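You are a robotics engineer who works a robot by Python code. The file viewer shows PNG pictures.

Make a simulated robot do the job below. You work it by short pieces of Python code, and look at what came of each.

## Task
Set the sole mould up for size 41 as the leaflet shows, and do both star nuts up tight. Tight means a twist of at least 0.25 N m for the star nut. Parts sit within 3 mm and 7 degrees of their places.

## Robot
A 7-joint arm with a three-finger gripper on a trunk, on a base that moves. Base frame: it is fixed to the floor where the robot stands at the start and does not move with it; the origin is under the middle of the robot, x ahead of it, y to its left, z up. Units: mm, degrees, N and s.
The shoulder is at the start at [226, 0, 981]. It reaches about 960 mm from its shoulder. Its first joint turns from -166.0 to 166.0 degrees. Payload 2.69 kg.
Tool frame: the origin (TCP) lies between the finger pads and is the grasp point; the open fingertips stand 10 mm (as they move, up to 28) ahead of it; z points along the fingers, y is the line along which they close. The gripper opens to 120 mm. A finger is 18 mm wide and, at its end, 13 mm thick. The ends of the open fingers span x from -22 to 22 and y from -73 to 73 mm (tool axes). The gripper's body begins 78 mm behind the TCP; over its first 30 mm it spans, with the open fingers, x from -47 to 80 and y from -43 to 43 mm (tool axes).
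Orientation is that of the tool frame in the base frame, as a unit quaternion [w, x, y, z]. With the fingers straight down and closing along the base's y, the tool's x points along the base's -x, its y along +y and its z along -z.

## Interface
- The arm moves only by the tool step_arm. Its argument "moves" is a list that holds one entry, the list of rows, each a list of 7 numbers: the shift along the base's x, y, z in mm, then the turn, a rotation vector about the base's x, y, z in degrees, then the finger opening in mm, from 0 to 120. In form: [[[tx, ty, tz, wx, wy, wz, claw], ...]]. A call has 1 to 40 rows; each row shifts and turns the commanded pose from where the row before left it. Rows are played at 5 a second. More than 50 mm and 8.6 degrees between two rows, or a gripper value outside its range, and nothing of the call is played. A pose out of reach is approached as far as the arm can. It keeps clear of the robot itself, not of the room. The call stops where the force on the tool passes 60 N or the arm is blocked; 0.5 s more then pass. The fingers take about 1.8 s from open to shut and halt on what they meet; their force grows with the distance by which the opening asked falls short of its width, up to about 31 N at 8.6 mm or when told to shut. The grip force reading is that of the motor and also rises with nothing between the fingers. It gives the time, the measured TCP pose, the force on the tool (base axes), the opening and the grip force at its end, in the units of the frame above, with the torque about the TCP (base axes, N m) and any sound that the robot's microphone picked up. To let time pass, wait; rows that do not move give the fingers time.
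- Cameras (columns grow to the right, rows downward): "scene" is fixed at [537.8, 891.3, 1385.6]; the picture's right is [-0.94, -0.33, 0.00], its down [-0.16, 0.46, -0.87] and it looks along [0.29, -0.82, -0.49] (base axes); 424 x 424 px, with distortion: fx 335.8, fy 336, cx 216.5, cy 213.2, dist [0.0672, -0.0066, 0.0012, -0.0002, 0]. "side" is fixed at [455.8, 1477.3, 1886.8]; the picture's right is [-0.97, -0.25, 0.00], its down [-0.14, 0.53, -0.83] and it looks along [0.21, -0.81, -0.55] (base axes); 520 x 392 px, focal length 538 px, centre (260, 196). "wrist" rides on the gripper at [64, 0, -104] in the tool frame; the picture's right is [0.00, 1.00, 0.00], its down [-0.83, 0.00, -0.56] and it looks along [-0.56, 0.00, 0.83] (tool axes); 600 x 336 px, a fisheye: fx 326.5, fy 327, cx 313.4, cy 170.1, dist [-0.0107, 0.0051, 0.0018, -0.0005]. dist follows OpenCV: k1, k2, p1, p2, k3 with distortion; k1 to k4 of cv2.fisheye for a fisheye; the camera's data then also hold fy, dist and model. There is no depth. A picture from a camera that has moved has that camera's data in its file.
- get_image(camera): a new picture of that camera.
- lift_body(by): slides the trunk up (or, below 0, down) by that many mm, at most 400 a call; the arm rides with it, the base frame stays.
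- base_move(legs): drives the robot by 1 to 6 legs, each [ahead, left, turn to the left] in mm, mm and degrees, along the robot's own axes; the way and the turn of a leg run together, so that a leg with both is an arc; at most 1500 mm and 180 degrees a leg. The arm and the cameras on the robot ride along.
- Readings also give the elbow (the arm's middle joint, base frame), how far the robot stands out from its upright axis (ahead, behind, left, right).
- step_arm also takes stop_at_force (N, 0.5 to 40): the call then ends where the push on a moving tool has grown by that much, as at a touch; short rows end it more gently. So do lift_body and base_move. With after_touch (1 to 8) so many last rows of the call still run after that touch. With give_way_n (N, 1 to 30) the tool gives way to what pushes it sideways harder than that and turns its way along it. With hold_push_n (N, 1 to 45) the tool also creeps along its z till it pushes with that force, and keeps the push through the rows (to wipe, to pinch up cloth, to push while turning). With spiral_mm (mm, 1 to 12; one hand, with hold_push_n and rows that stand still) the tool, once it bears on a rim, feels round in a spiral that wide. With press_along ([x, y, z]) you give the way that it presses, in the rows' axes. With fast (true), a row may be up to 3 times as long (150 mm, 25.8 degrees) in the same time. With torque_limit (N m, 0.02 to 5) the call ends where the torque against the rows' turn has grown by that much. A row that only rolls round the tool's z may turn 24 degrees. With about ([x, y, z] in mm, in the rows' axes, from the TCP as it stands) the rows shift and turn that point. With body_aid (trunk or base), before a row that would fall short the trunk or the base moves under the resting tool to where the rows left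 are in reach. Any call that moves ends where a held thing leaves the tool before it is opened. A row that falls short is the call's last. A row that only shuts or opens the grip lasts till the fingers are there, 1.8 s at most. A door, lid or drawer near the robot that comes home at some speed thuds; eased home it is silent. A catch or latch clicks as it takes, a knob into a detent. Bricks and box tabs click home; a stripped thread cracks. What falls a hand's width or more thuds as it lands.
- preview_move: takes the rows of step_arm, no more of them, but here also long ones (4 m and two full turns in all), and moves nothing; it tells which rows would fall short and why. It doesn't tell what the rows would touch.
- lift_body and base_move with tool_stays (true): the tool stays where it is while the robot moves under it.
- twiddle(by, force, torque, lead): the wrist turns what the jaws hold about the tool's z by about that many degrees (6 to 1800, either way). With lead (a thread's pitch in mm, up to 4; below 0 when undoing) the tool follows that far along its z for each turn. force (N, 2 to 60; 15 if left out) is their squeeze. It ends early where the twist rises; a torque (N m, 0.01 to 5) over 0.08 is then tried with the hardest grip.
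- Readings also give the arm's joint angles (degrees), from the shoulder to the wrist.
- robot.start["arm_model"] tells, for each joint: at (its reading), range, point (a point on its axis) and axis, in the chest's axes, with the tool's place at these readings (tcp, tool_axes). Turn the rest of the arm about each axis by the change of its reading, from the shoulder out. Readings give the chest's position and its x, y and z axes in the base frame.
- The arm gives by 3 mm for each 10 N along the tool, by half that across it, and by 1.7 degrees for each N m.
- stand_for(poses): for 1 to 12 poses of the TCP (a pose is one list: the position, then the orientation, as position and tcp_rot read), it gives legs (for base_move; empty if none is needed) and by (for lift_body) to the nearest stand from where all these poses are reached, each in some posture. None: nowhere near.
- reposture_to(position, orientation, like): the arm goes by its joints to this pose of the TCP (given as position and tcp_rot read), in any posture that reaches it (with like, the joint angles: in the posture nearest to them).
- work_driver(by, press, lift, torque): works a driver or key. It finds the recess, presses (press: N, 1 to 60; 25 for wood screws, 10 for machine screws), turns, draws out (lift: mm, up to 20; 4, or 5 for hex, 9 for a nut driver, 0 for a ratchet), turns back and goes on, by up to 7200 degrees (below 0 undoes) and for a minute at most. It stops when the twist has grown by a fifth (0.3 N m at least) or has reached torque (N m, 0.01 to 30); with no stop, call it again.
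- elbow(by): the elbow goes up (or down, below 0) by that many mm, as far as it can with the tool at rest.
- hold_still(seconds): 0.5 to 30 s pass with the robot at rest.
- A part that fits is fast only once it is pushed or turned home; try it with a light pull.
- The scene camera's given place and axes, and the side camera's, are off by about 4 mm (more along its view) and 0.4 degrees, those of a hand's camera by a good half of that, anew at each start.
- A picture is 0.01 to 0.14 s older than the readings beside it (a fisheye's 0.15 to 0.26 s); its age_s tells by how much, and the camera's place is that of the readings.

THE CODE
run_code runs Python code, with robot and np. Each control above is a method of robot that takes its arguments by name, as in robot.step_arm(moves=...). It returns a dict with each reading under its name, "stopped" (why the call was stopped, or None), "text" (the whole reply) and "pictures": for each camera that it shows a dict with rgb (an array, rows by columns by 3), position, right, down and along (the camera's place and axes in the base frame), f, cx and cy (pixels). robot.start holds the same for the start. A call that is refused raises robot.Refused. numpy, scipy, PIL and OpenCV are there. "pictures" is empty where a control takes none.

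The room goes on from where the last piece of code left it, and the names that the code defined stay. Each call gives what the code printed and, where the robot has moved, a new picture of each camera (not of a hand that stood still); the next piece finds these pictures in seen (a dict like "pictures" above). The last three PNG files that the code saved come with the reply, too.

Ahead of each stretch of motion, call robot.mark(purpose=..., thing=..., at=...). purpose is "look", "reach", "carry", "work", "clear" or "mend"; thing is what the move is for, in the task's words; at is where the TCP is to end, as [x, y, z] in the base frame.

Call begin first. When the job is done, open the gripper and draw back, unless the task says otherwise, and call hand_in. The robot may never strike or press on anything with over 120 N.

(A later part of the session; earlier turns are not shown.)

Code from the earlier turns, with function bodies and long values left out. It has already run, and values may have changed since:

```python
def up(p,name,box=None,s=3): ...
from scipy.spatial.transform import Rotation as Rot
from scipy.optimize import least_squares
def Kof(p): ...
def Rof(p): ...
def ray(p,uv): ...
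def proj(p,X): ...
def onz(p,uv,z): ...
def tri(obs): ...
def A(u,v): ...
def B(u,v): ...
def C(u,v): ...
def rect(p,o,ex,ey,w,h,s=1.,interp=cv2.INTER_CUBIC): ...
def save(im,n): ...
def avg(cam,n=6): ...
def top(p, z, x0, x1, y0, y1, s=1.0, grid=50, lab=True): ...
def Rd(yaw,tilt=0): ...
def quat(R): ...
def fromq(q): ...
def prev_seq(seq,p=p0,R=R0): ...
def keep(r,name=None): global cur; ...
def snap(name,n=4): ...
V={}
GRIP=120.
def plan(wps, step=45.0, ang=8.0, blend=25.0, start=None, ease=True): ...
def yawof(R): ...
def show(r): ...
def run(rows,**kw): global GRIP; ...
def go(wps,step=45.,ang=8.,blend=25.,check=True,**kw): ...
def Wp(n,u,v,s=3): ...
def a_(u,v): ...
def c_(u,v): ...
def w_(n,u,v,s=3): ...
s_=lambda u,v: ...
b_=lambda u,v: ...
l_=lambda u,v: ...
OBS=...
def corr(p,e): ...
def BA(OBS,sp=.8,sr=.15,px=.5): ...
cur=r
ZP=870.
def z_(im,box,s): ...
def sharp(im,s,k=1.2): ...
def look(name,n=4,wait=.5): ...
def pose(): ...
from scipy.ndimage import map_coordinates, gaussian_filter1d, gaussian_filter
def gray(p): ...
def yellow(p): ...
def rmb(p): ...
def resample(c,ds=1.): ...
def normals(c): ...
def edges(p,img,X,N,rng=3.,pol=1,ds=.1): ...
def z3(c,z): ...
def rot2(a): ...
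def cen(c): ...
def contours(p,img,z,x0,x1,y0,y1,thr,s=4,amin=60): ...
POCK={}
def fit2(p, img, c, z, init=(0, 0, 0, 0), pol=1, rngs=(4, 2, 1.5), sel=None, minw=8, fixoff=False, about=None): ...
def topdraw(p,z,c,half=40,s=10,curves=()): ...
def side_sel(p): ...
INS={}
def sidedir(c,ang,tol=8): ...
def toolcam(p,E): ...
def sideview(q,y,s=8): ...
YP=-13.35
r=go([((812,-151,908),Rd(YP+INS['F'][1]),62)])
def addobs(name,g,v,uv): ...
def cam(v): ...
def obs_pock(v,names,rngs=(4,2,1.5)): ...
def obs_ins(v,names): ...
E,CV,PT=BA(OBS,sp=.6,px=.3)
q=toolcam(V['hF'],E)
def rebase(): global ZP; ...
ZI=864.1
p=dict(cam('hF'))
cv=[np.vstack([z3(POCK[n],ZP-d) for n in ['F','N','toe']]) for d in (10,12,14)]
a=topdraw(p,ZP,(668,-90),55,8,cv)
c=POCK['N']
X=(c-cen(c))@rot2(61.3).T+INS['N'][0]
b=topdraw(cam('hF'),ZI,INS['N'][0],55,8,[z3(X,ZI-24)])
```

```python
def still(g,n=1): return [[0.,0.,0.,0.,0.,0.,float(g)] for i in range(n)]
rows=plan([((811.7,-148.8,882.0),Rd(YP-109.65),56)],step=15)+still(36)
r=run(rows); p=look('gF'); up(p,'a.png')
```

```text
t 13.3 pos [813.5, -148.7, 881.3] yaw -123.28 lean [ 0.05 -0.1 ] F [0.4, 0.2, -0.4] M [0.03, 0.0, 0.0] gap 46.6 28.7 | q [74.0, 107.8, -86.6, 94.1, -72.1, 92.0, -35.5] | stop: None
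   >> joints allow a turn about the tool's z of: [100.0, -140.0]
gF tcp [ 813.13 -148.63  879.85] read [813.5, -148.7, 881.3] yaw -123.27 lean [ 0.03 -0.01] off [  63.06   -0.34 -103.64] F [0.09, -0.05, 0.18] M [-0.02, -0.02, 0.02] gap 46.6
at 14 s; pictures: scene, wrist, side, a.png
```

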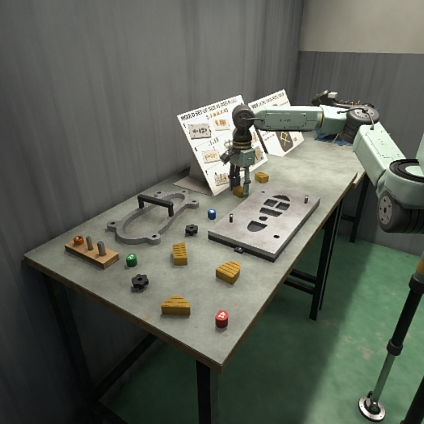

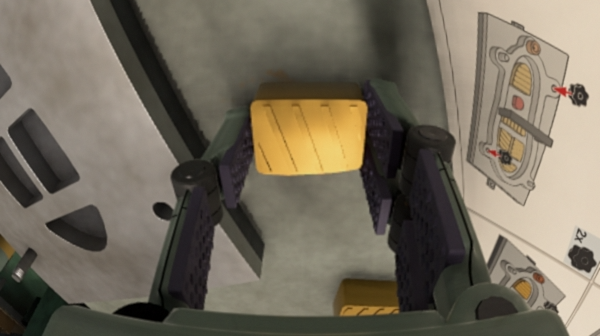

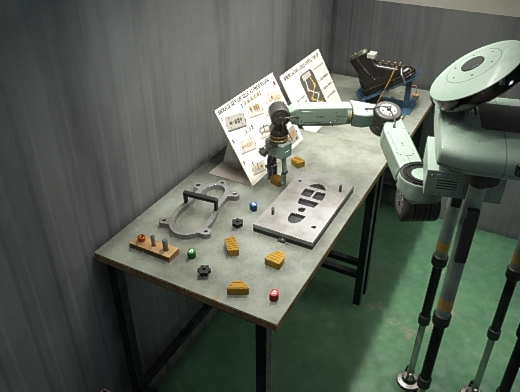

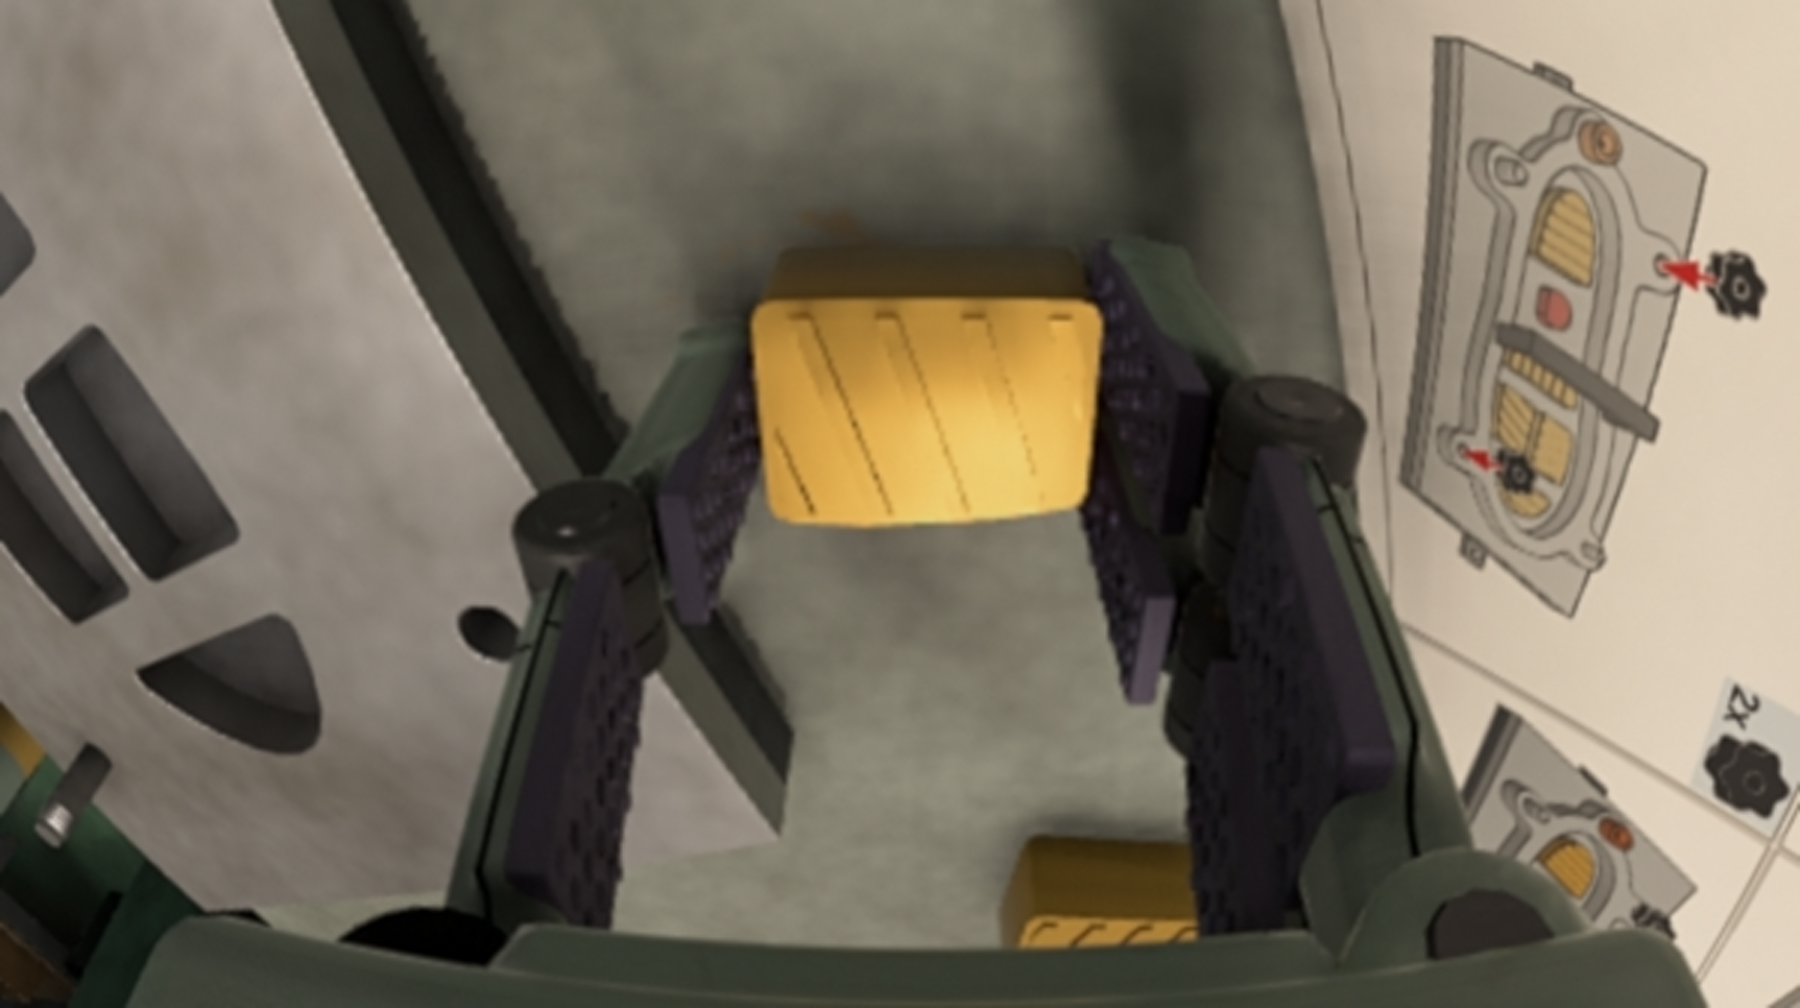

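```python
def samp(p,X):
    uv=proj(p,X); f=np.asarray(p['rgb'],float); return np.stack([map_coordinates(f[...,k],[uv[:,1],uv[:,0]],order=1,mode='constant') for k in range(3)],1)
def platey(c): return (c.mean(1)>60)&((c[:,0]-c[:,2])<.35*c[:,0])&(c[:,0]>=c[:,1]-1)
def pk(n): c=POCK[n]; return dict(X=z3(c,ZP),N=z3(normals(c),0),ch=gray,pol=1,ok=lambda p,X,N:platey(samp(p,X+1.3*N))&((samp(p,X-1.3*N)@[.65,0,-1])<0),minw=6,grp=0)
def insl(X,z): return dict(X=z3(X,z),N=z3(normals(X),0),ch=rmb,pol=-1,ok=lambda p,X,N:(samp(p,X-1.3*N)@[.6,0,-1])>0,minw=10,grp=1)
def placed(n,c0,th): c=POCK[n]; return (c-cen(c))@rot2(th).T+np.array(c0)
def reg(p,objs,sp=1.,sr=.15,rngs=(3,1.5,1.),verbose=True):
    x=np.zeros(9); imgs={o['ch']:o['ch'](p) for o in objs}
    for rng in rngs:
        q=corr(p,x[:6]); XS=[];NS=[];UV=[];G=[]
        for o in objs:
            d,w=edges(q,imgs[o['ch']],o['X'],o['N'],rng,o['pol']); Y=o['X']+o['N']*d[:,None]; m=(w>o['minw'])&o['ok'](q,Y,o['N'])
            XS.append(o['X'][m]);NS.append(o['N'][m]);UV.append(proj(q,Y[m]) if m.any() else np.zeros((0,2)));G+= [o['grp']]*m.sum()
        cnt=[len(a) for a in XS]; XS=np.vstack(XS);NS=np.vstack(NS);UV=np.vstack(UV);G=np.array(G)
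        t=proj(q,XS+.3*np.cross(NS,[0,0,1]))-proj(q,XS); t/=np.linalg.norm(t,axis=1,keepdims=True); n2=np.c_[t[:,1],-t[:,0]]
        def f(x):
            r=((proj(corr(p,x[:6]),XS+NS*x[6+G][:,None])-UV)*n2).sum(1); r=np.sign(r)*np.sqrt(.3**2*np.log1p((r/.3)**2))
            return np.r_[r/.9,x[:3]/sp,x[3:6]/sr,x[6:]/.3]
        s=least_squares(f,x); x=s.x
    q=corr(p,x[:6]); sd=np.sqrt(np.diag(np.linalg.inv(s.jac.T@s.jac)))
    tc=toolcam(p,E); q['R']=Rot.from_matrix(Rof(q)@Rof(tc).T); q['tcp']=q['position']-q['R'].apply(tc['position'])
    if verbose: print('reg',x,'sd',sd[:6],'med',np.median(np.abs(s.fun)).round(2),cnt,'-> tcp',q['tcp'],'yaw %.2f'%yawof(q['R']),'lean',np.degrees(q['R'].apply([0,0,1])[:2]))
    return q
objs=[pk(n) for n in ['mid','F','N','toe']]+[insl(placed('N',INS['N'][0],61.4),ZI)]
a=reg(corr(V['hF'],E),objs+[insl(placed('F',*INS['F']),ZI)]); a=reg(corr(V['hF'],E),objs); b=reg(corr(V['gF'],E),objs)
for v in (a,b):
  for z in (863,864.1,865):
    x,X,md,rms,m=fit2(v,rmb(v),POCK['F'],z,list(INS['F'][0]-cen(POCK['F']))+[-110,0],pol=-1); print(z,cen(X),x[2:],round(md,3),round(rms,3))
```

```text
reg [ 0.28 -0.28  0.2   0.01 -0.04  0.01  0.23  0.11  0.  ] sd [0.19 0.22 0.14 0.06 0.06 0.03] med 0.2 [103, 155, 156, 154, 156, 153] -> tcp [ 812.36 -149.03  907.54] yaw -122.77 lean [ 0.05 -0.04]
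reg [-0.14 -0.45  0.18 -0.02  0.03 -0.01  0.21  0.06  0.  ] sd [0.3  0.36 0.15 0.08 0.07 0.05] med 0.2 [106, 155, 156, 154, 156] -> tcp [ 812.18 -148.81  907.49] yaw -122.71 lean [ 0.08 -0.09]
reg [ 0.1  -0.03 -0.69 -0.09 -0.06 -0.03  0.2   0.11  0.  ] sd [0.37 0.36 0.3  0.09 0.1  0.06] med 0.19 [24, 152, 100, 154, 43] -> tcp [ 813.24 -148.4   880.51] yaw -123.28 lean [-0.08 -0.05]
863 [ 811.01 -148.76] [-109.55    0.28] 0.102 0.198
864.1 [ 811.29 -148.36] [-109.51    0.12] 0.101 0.189
865 [ 811.52 -148.04] [-109.5    -0.01] 0.101 0.185
863 [ 812.15 -149.72] [-109.86    0.3 ] 0.099 0.213
864.1 [ 812.5  -149.23] [-109.83    0.11] 0.101 0.2
865 [ 812.79 -148.83] [-109.81   -0.05] 0.097 0.189
at 14 s; pictures: none, as the robot has not moved
```

```python
def hold(n,v,z,init):
    x,X,md,rms,m=fit2(v,rmb(v),POCK[n],z,list(np.array(init[0])-cen(POCK[n]))+[init[1],0],pol=-1); print('held',n,cen(X),x[2:],round(md,2),round(rms,2),m)
    return cen(X),x[2],X
def aim(n,v,c,th):
    # TCP xy and yaw that put the held outline (centre c, turn th) on its pocket
    th=(th+180)%360-180
    return cen(POCK[n])+rot2(-th)@(v['tcp'][:2]-c), yawof(v['R'])-th
c,th,X=hold('F',b,ZI,INS['F']); DZ=b['tcp'][2]-ZI; xy,yw=aim('F',b,c,th); print(xy,yw,DZ)
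robot.mark(purpose='carry',thing='small tread insert to the far pocket',at=[float(xy[0]),float(xy[1]),float(ZP+11+DZ)])
zh=ZP+24+DZ+6
r=go([((812,-148,928),Rd(-121)),((*xy,zh+14),Rd(yw)),((*xy,zh),)],step=30,blend=15)
if r:
    p=look('oF'); v=reg(corr(p,E),[pk(n) for n in POCK]); c,th,X=hold('F',v,v['tcp'][2]-DZ,(cen(POCK['F']),0)); print(c-cen(POCK['F']),aim('F',v,c,th)); up(p,'a.png')
```

```text
held F [ 812.5  -149.23] [-109.83    0.11] 0.1 0.2 157
[687.9  -70.85] -13.453311738190735 16.410535555963293
t 17.7 pos [686.1, -69.6, 917.2] yaw -13.55 lean [-0.13 -0.1 ] F [0.0, 0.2, -2.6] M [-0.02, 0.0, 0.01] gap 46.6 30.9 | q [86.4, 105.3, -70.0, 121.3, -66.4, 98.5, -127.0] | stop: None
   >> joints allow a turn about the tool's z of: [40.0, -50.0]
oF tcp [685.88 -69.76 916.8 ] read [686.3, -69.6, 917.3] yaw -13.54 lean [-0.1  -0.25] off [  63.12   -0.39 -103.56] F [0.31, 0.22, -3.17] M [0.02, 0.0, 0.01] gap 46.6
reg [ 0.22 -0.42 -0.36 -0.02  0.05 -0.04  0.37  0.    0.  ] sd [0.18 0.34 0.15 0.12 0.05 0.03] med 0.2 [179, 79, 123, 29, 91, 122] -> tcp [685.46 -69.33 916.89] yaw -13.49 lean [-0.07 -0.24]
held F [686.07 -69.78] [ 0.38 -0.16] 0.11 0.26 156
[-2.87  1.49] (array([688.33, -70.82]), np.float64(-13.87073865584766))
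at 18 s; pictures: scene, wrist, side, a.png
```

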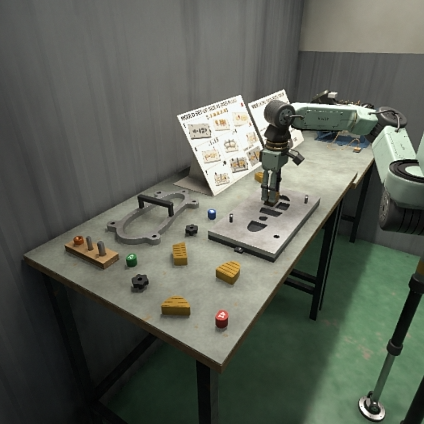

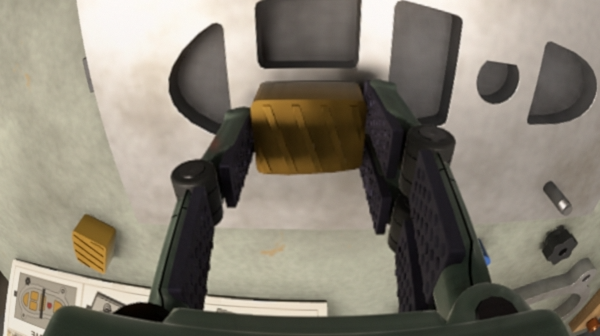

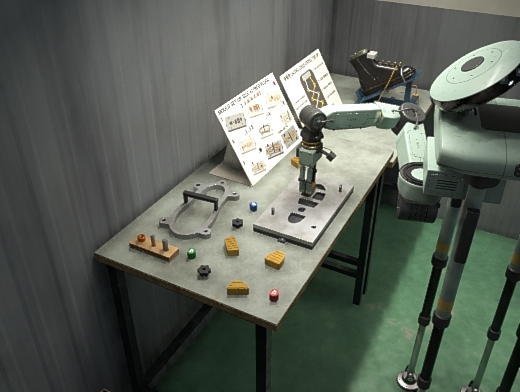

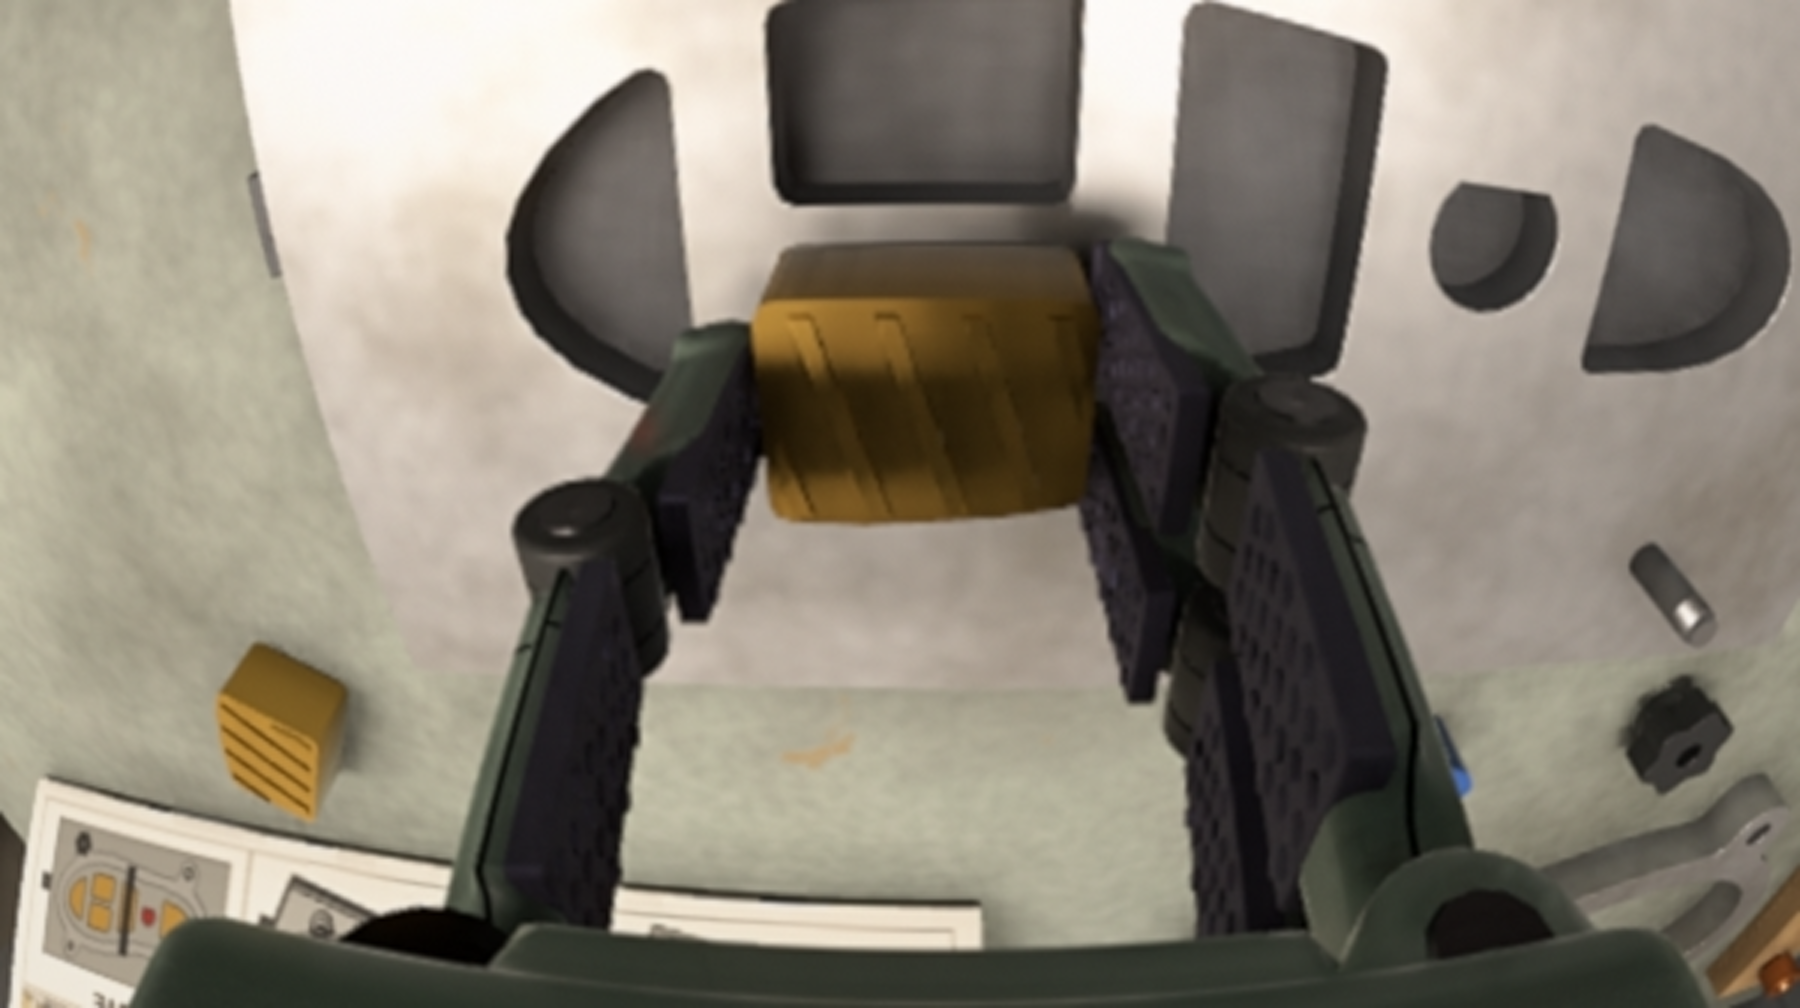

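```python
def refine_pock(v,names,a=.6):
    g=gray(v)
    for n in names:
        o=pk(n); d,w=edges(v,g,o['X'],o['N'],1.5,1); m=((w>12)&o['ok'](v,o['X']+o['N']*d[:,None],o['N']))*1.
        mean=np.median(d[m>0]); dd=np.where(m>0,d,mean); dd=gaussian_filter1d(np.clip(dd,mean-.7,mean+.7),1,mode='wrap')
        c0=cen(POCK[n]); POCK[n]=resample(POCK[n]+o['N'][:,:2]*(mean+a*(dd-mean))[:,None]); print(n,round(mean,2),cen(POCK[n])-c0)
CV['oF']=v
refine_pock(v,['heel','plug','mid','N','toe']); refine_pock(a,['F'])
def step(d,dyaw=0,n=2,g=None,dr=(0,0)): return [[float(x) for x in list(np.array(d)/n)+[dr[0]/n,dr[1]/n,dyaw/n,GRIP if g is None else g]] for i in range(n)]
def check(n,name,free):
    global v,c,th
    p=look(name); v=reg(corr(p,E),[pk(k) for k in free]); c,th,X=hold(n,v,v['tcp'][2]-DZ,(cen(POCK[n]),0)); print('error',c-cen(POCK[n]),round(th,2),'bottom over plate',round(v['tcp'][2]-DZ-24-ZP,2)); up(p,'a.png')
run(step([2.85,-1.5,-5],-.3)); check('F','oF2',['heel','plug','mid','N','toe'])
```

```text
heel 0.3 [ 0.   -0.02]
plug 0.4 [-0.02  0.03]
mid 0.4 [ 0.02 -0.01]
N 0.5 [ 0.07 -0.03]
toe 0.4 [-0.04  0.06]
F 0.3 [-0.04  0.02]
t 19.2 pos [690.6, -71.8, 913.7] yaw -13.55 lean [-0.11  0.01] F [-0.2, -0.2, -3.8] M [0.04, 0.0, 0.0] gap 46.6 31.0 | q [86.1, 104.9, -70.7, 120.8, -67.2, 98.3, -127.3] | stop: None
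   >> joints allow a turn about the tool's z of: [50.0, -50.0]
oF2 tcp [688.65 -71.78 912.77] read [690.5, -71.8, 913.7] yaw -13.47 lean [-0.16 -0.25] off [  63.38   -0.44 -103.42] F [-0.37, -0.1, -3.41] M [-0.03, 0.02, 0.0] gap 46.6
reg [-0.05  0.36  0.23 -0.06 -0.03  0.05 -0.    0.    0.  ] sd [0.17 0.32 0.14 0.12 0.05 0.03] med 0.16 [152, 85, 119, 102, 134] -> tcp [689.15 -71.99 912.84] yaw -13.52 lean [-0.1  -0.26]
held F [689.44 -72.48] [ 0.16 -0.45] 0.1 0.18 157
error [ 0.55 -1.23] 0.16 bottom over plate 3.41
at 20 s; pictures: scene, wrist, side, a.png
```

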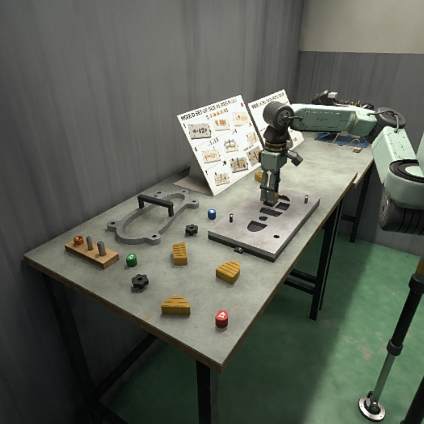

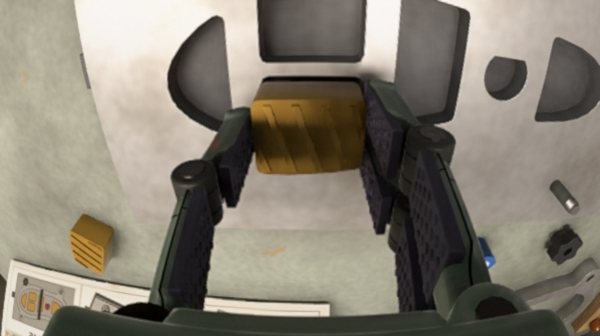

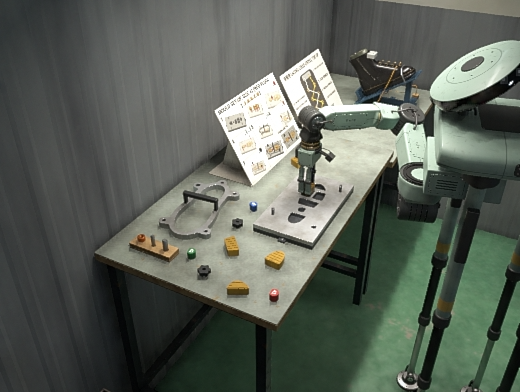

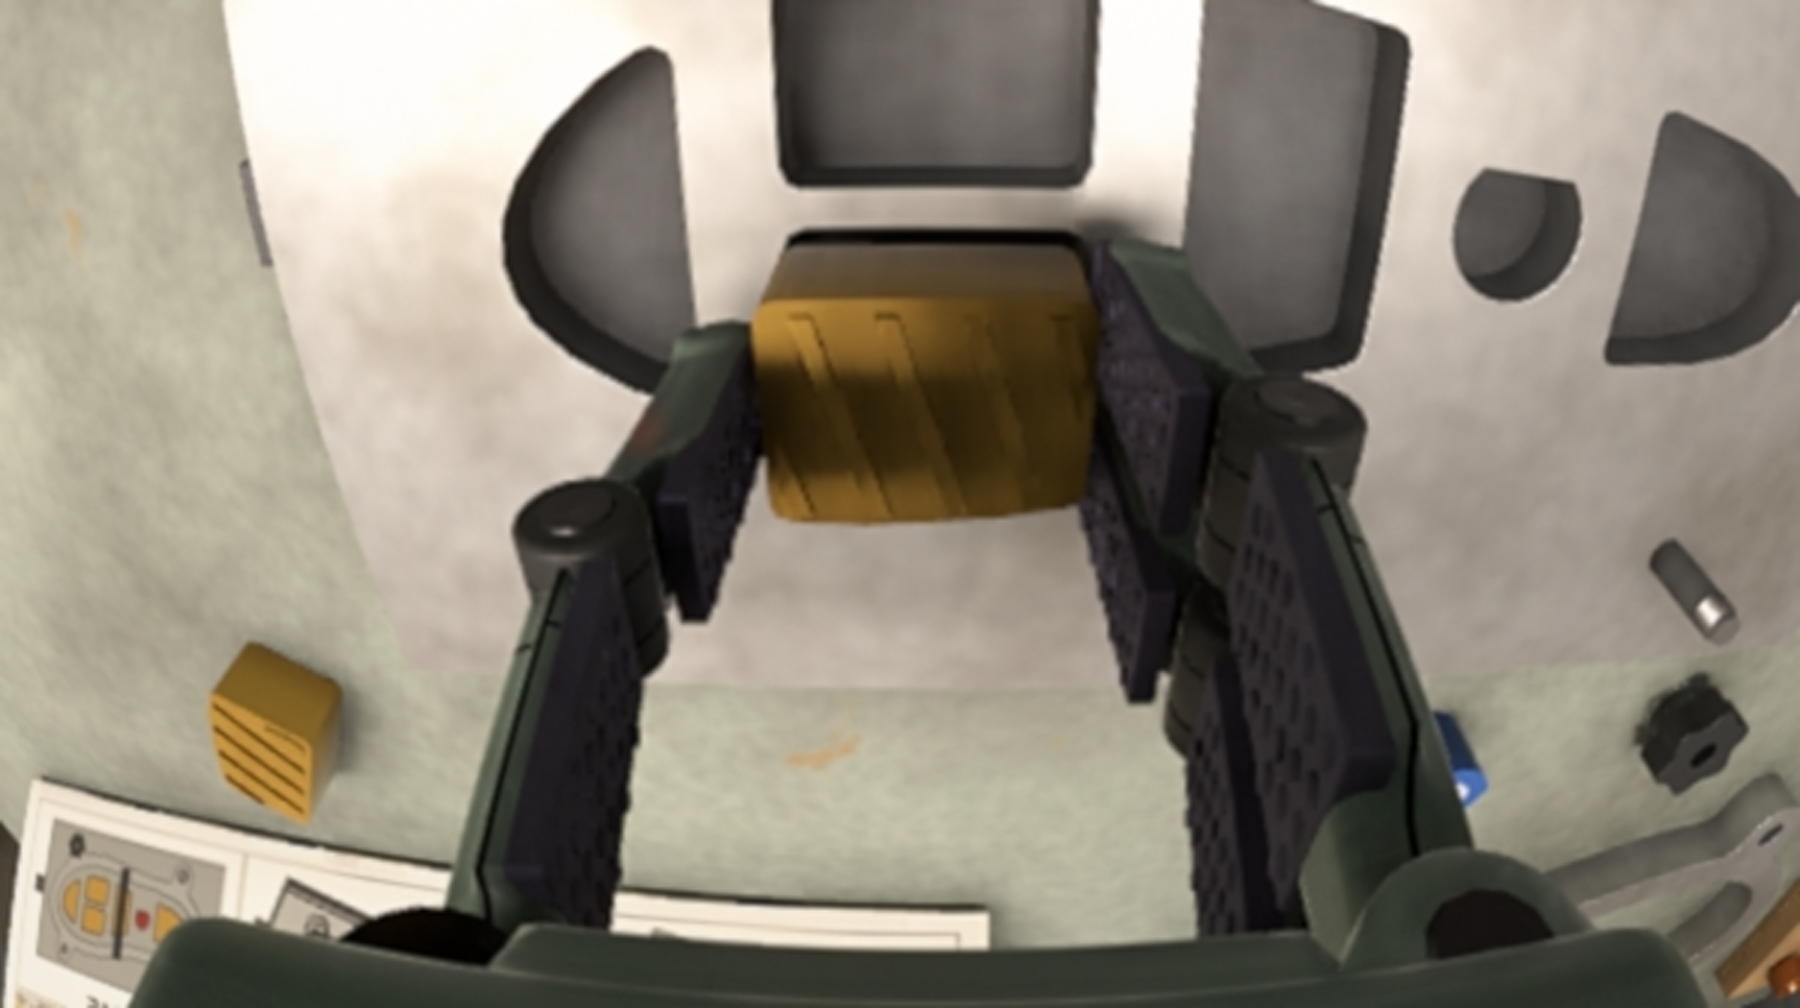

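```python
r=run(step([-.45,1.15,-1.5],-.1,1)+step([0,0,-4],0,2)+step([0,0,-12],0,4),stop_at_force=7); check('F','iF',['heel','plug','mid','N','toe'])
```

```text
t 21.9 pos [688.8, -72.0, 898.1] yaw -14.01 lean [0. 0.] F [-0.1, 0.5, -3.2] M [0.01, 0.02, 0.02] gap 46.6 30.8 | q [86.3, 103.8, -72.3, 122.1, -68.7, 97.1, -126.4] | stop: stopped in row 7: the force on the tool changed by as much as was asked; the commanded pose now lies on the row's line, as far along as the tool got
   >> joints allow a turn about the tool's z of: [50.0, -50.0]
   >> stopped in row 7: the force on the tool changed by as much as was asked; the commanded pose now lies on the row's line, as far along as the tool got
iF tcp [687.27 -72.02 897.63] read [687.6, -70.8, 898.4] yaw -13.99 lean [ 0.12 -0.1 ] off [  63.38   -0.6  -103.33] F [0.32, 0.59, -2.36] M [-0.01, 0.0, 0.01] gap 46.6
reg [ 1.48  0.98  0.35 -0.03 -0.02 -0.04  0.01  0.    0.  ] sd [0.15 0.29 0.11 0.12 0.05 0.03] med 0.16 [119, 85, 120, 105, 130] -> tcp [688.65 -70.87 897.93] yaw -13.97 lean [ 0.15 -0.14]
held F [688.98 -71.45] [-0.46 -0.4 ] 0.1 0.18 158
error [ 0.08 -0.21] -0.46 bottom over plate -11.5
at 22 s; pictures: scene, wrist, side, a.png
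```

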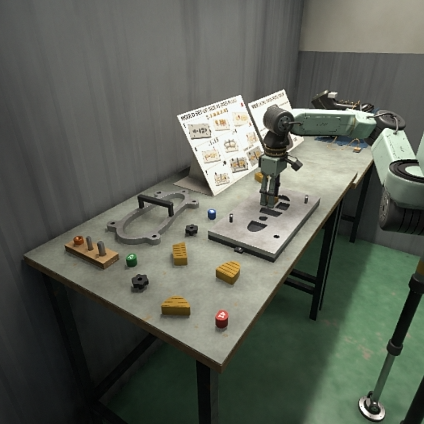

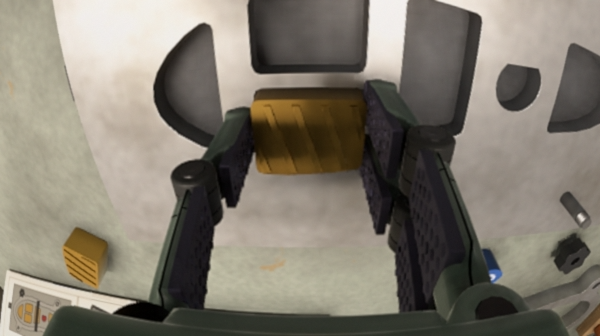

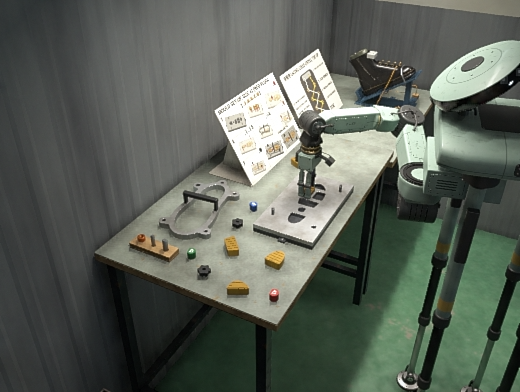

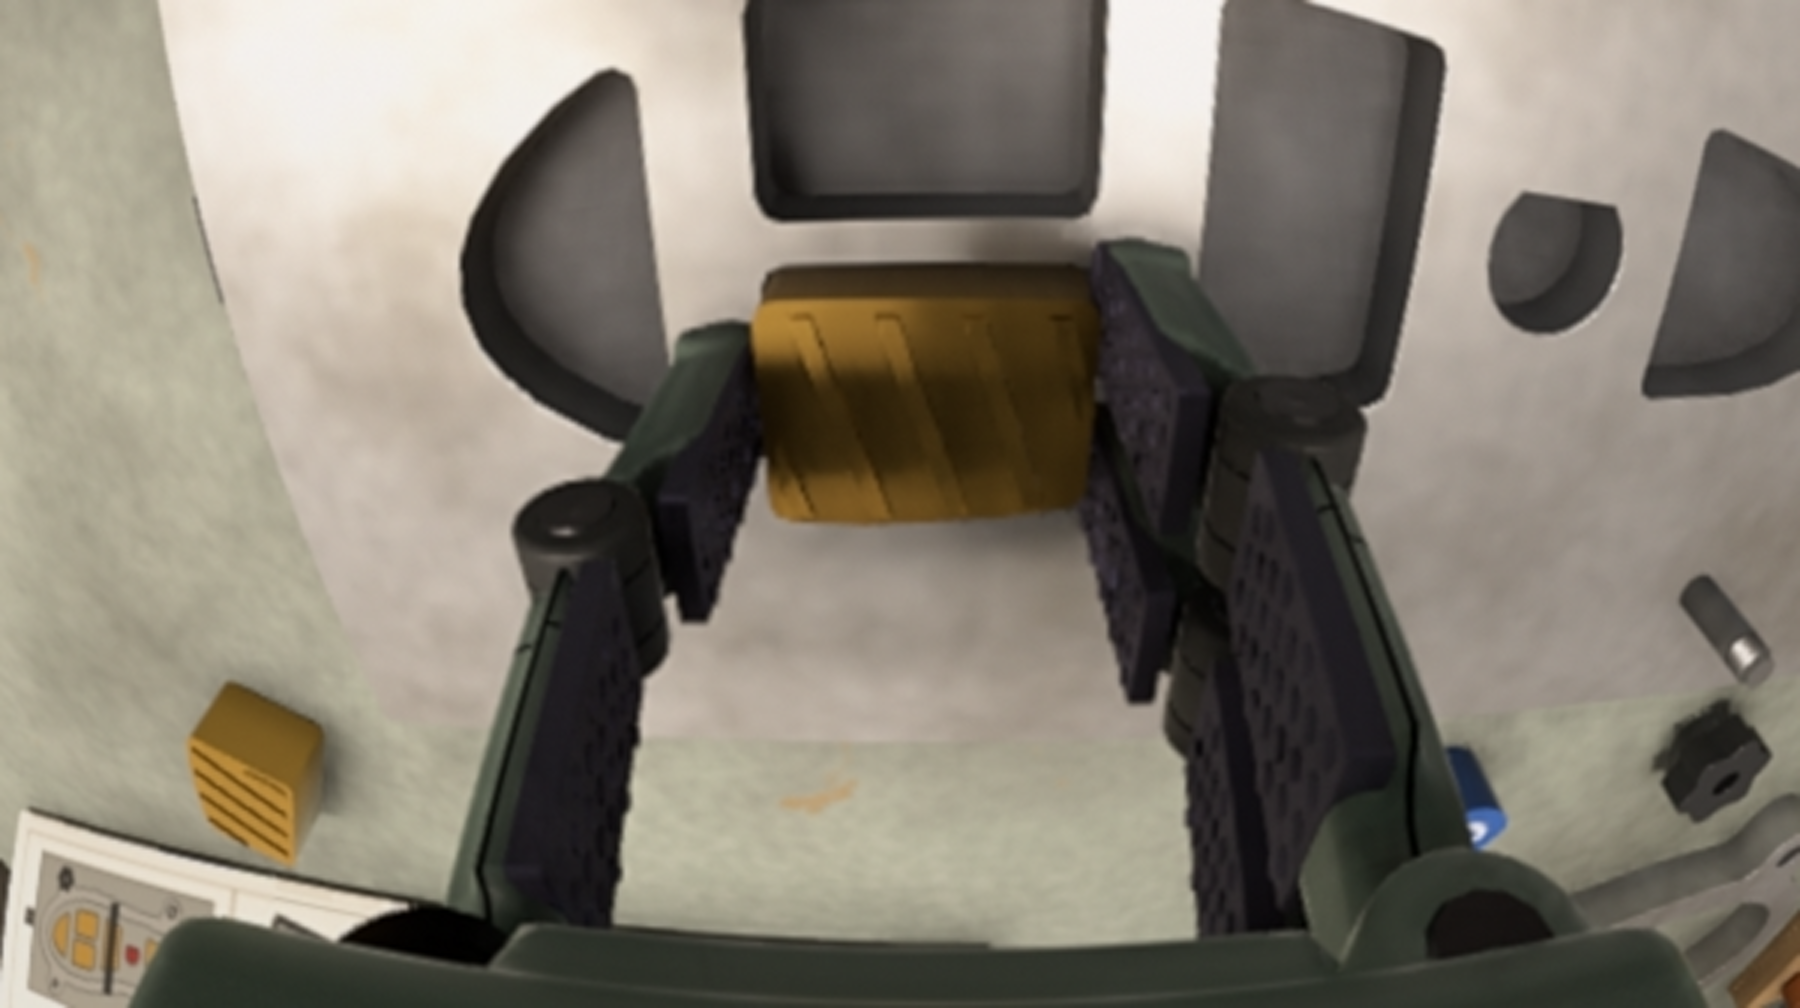

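```python
CV['iF']=v
def goS(wps,start,pre=(),post=(),step=40.,ang=8.,blend=20.,**kw):
    global GRIP
    g0=GRIP
    if pre: GRIP=pre[-1][6]
    rows=list(pre)+plan(wps,step,ang,blend,start=start)+list(post); GRIP=g0
    t=robot.preview_move(moves=[rows])['text']
    if 'every row' not in t: print('NOT MOVED',t); return None
    return run(rows,**kw)
def st(v): return (v['tcp'].copy(),v['R'])
robot.mark(purpose='clear',thing='small tread insert in the far pocket',at=[689,-71,898])
run(still(55))
robot.mark(purpose='reach',thing='small tread insert for the near pocket',at=[768,-296,882])
yN=YP+61.3-180
r=goS([((689,-71,930),Rd(-14),55),((768.4,-296.4,922),Rd(yN),60),((768.4,-296.4,902),)],st(v),blend=12)
if r:
    p=look('hN'); up(p,'a.png'); v=reg(corr(p,E),[insl(placed('N',INS['N'][0],61.3),ZI)])
```

```text
t 23.0 pos [687.6, -70.9, 898.5] yaw -14.01 lean [ 0.11 -0.01] F [-0.6, -0.6, 0.1] M [-0.01, -0.01, 0.03] gap 54.2 0.0 | q [86.4, 103.8, -72.2, 122.3, -68.8, 97.0, -126.5] | stop: None
   >> mean force: [0.18, 0.3, -1.24]
   >> joints allow a turn about the tool's z of: [50.0, -50.0]
t 27.0 pos [768.4, -297.2, 902.5] yaw -131.99 lean [0.01 0.26] F [0.6, 1.2, 0.3] M [-0.05, 0.0, -0.05] gap 60.2 0.1 | q [83.5, 109.5, -88.8, 81.8, -70.5, 93.9, -48.4] | stop: None
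   >> joints allow a turn about the tool's z of: [50.0, -120.0]
hN tcp [ 769.76 -297.12  902.47] read [768.3, -297.0, 903.0] yaw -132.06 lean [0.02 0.3 ] off [  63.48   -0.47 -103.27] F [0.1, 0.28, -0.1] M [0.01, 0.0, -0.03] gap 60.2
reg [-0.77  0.02 -0.17 -0.03 -0.05 -0.03  0.   -0.36  0.  ] sd [0.39 0.39 0.86 0.14 0.14 0.13] med 0.18 [159] -> tcp [ 769.11 -296.51  902.66] yaw -132.06 lean [-0.04  0.31]
at 28 s; pictures: scene, wrist, side, a.png
```

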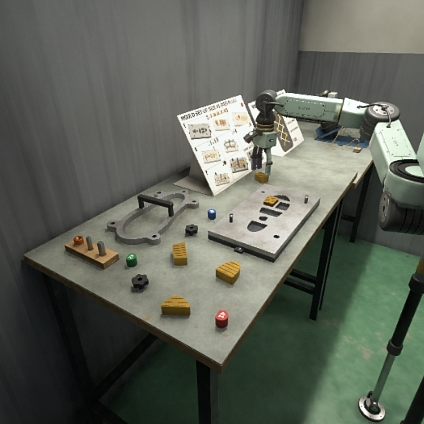

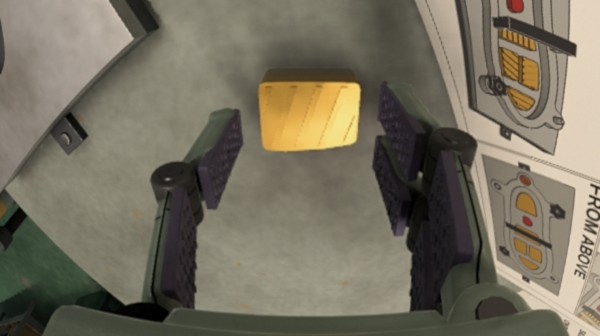

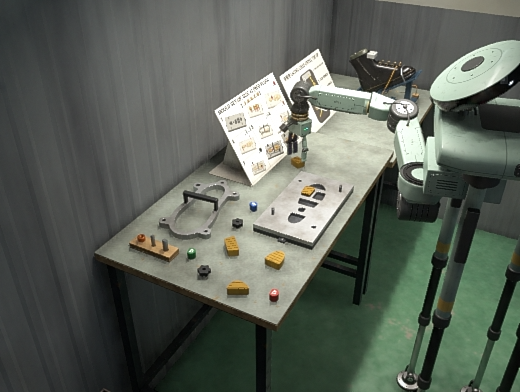

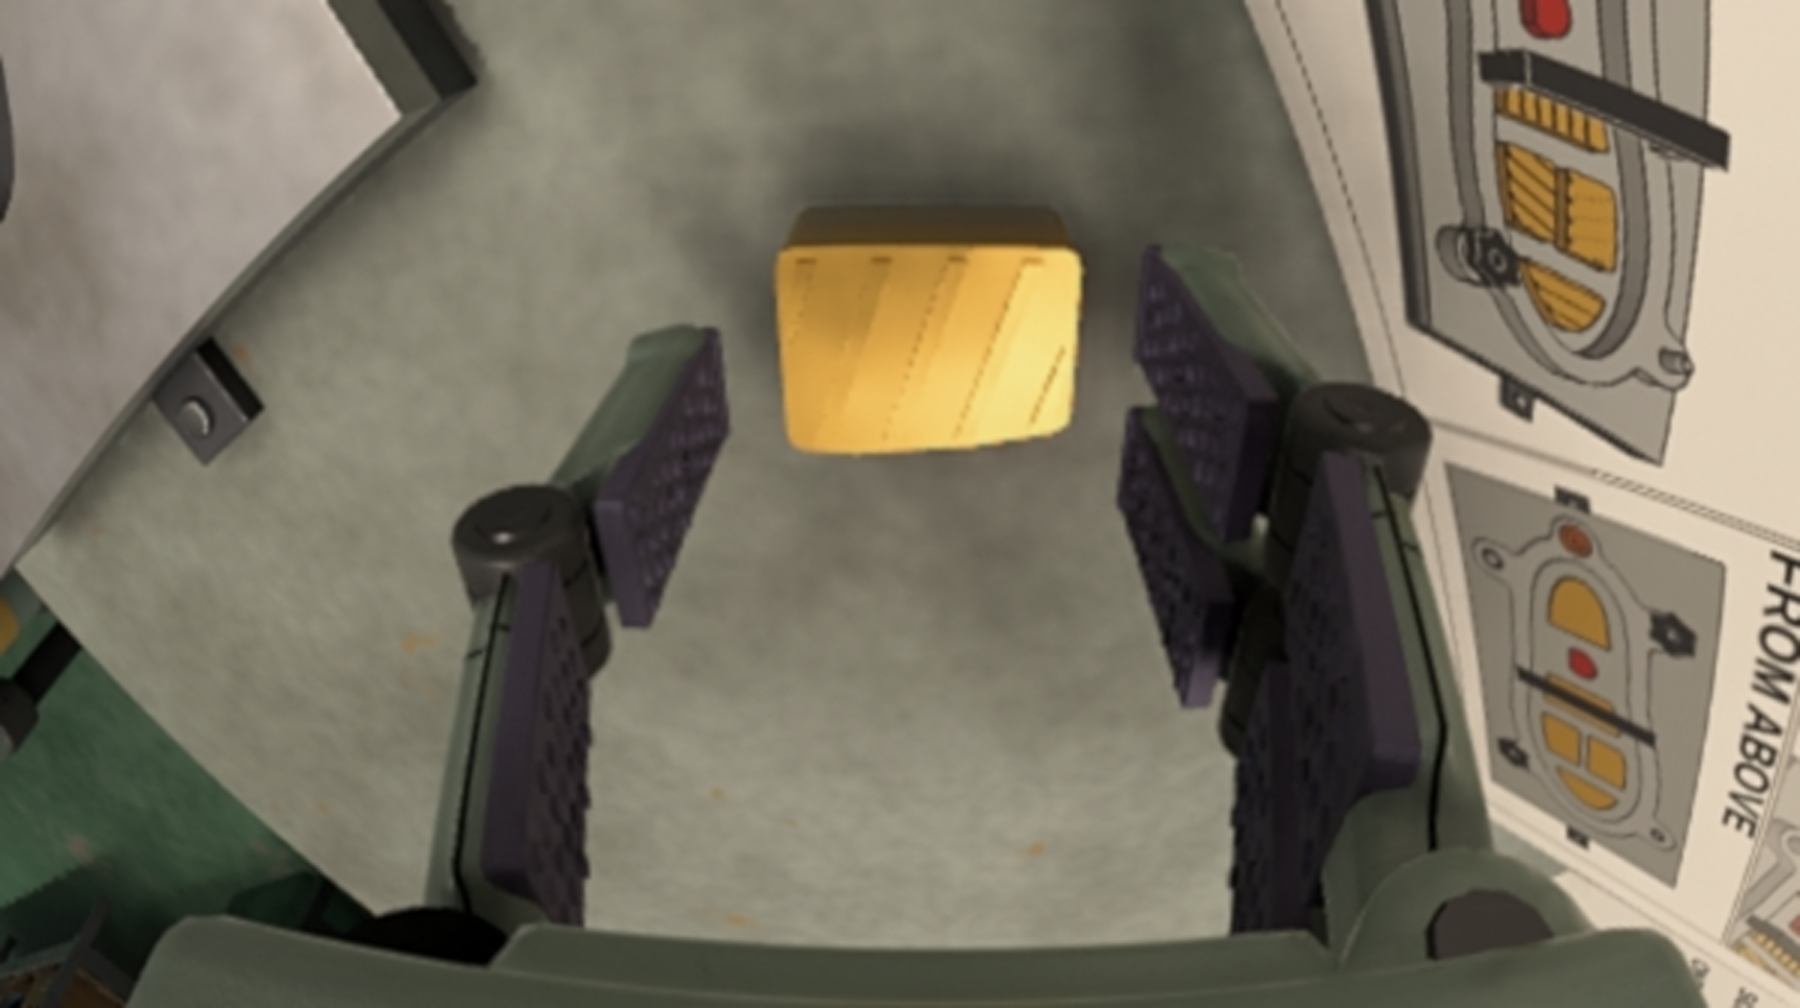

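```python
def grabbed(n,name):
    global v,DZ,c,th,xy,yw
    p=look(name); v=corr(p,E); c,th,X=hold(n,v,ZI,INS[n]); DZ=(v['tcp'][2]+cur['position'][2])/2-ZI
    c,th,X=hold(n,v,v['tcp'][2]-DZ,(c,th)); xy,yw=aim(n,v,c,th); print('aim',xy,yw,'DZ',DZ)
r=goS([((768.4,-296.4,882.3),Rd(yN),55)],st(v),post=still(36),step=15)
grabbed('N','gN')
if 44<cur['finger_gap']<49:
    robot.mark(purpose='carry',thing='small tread insert to the near pocket',at=[float(xy[0]),float(xy[1]),float(ZP+11+DZ)])
    zh=ZP+24+DZ+4
    r=goS([((768,-295,930),Rd(yN-2)),((*xy,zh+20),Rd(yw)),((*xy,zh),)],st(v),step=30,blend=10)
    if r: check('N','oN',['heel','plug','mid','toe'])
```

```text
t 29.2 pos [767.8, -296.0, 883.9] yaw -132.10 lean [ 0.24 -0.27] F [0.5, -0.6, 0.1] M [0.01, -0.03, 0.01] gap 46.6 29.7 | q [84.1, 108.4, -89.7, 83.9, -72.0, 91.9, -47.5] | stop: None
   >> joints allow a turn about the tool's z of: [70.0, -120.0]
gN tcp [ 769.09 -294.95  883.71] read [767.8, -296.0, 883.9] yaw -131.98 lean [ 0.13 -0.19] off [  63.65   -0.45 -103.25] F [0.54, -0.94, 0.23] M [-0.05, -0.07, -0.01] gap 46.6
held N [ 768.6  -295.02] [61.45 -0.42] 0.1 0.16 159
held N [ 768.56 -295.06] [61.44 -0.4 ] 0.1 0.16 159
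aim [647.59 -61.01] -193.4212017972958 DZ 19.70631103352821
t 32.6 pos [648.2, -62.4, 913.0] yaw 166.67 lean [0.14 0.21] F [-0.2, 0.9, -3.6] M [0.01, 0.04, 0.0] gap 46.6 30.5 | q [93.2, 108.7, -69.2, 127.9, -62.5, 93.7, 52.8] | stop: None
   >> joints allow a turn about the tool's z of: [20.0, -230.0]
oN tcp [648.28 -62.63 913.35] read [648.2, -62.5, 913.2] yaw 166.69 lean [0.13 0.19] off [  63.66   -0.44 -103.26] F [-0.17, 0.76, -3.21] M [0.01, 0.02, 0.0] gap 46.6
reg [ 0.4   0.07  0.11 -0.05 -0.12 -0.04 -0.03  0.    0.  ] sd [0.18 0.34 0.15 0.12 0.05 0.03] med 0.16 [183, 85, 165, 117] -> tcp [648.06 -62.73 913.35] yaw 166.66 lean [0.11 0.32]
held N [648.42 -62.22] [ 1.83 -0.54] 0.15 0.3 106
error [ 1.18 -1.62] 1.83 bottom over plate 0.62
at 33 s; pictures: scene, wrist, side, a.png
```

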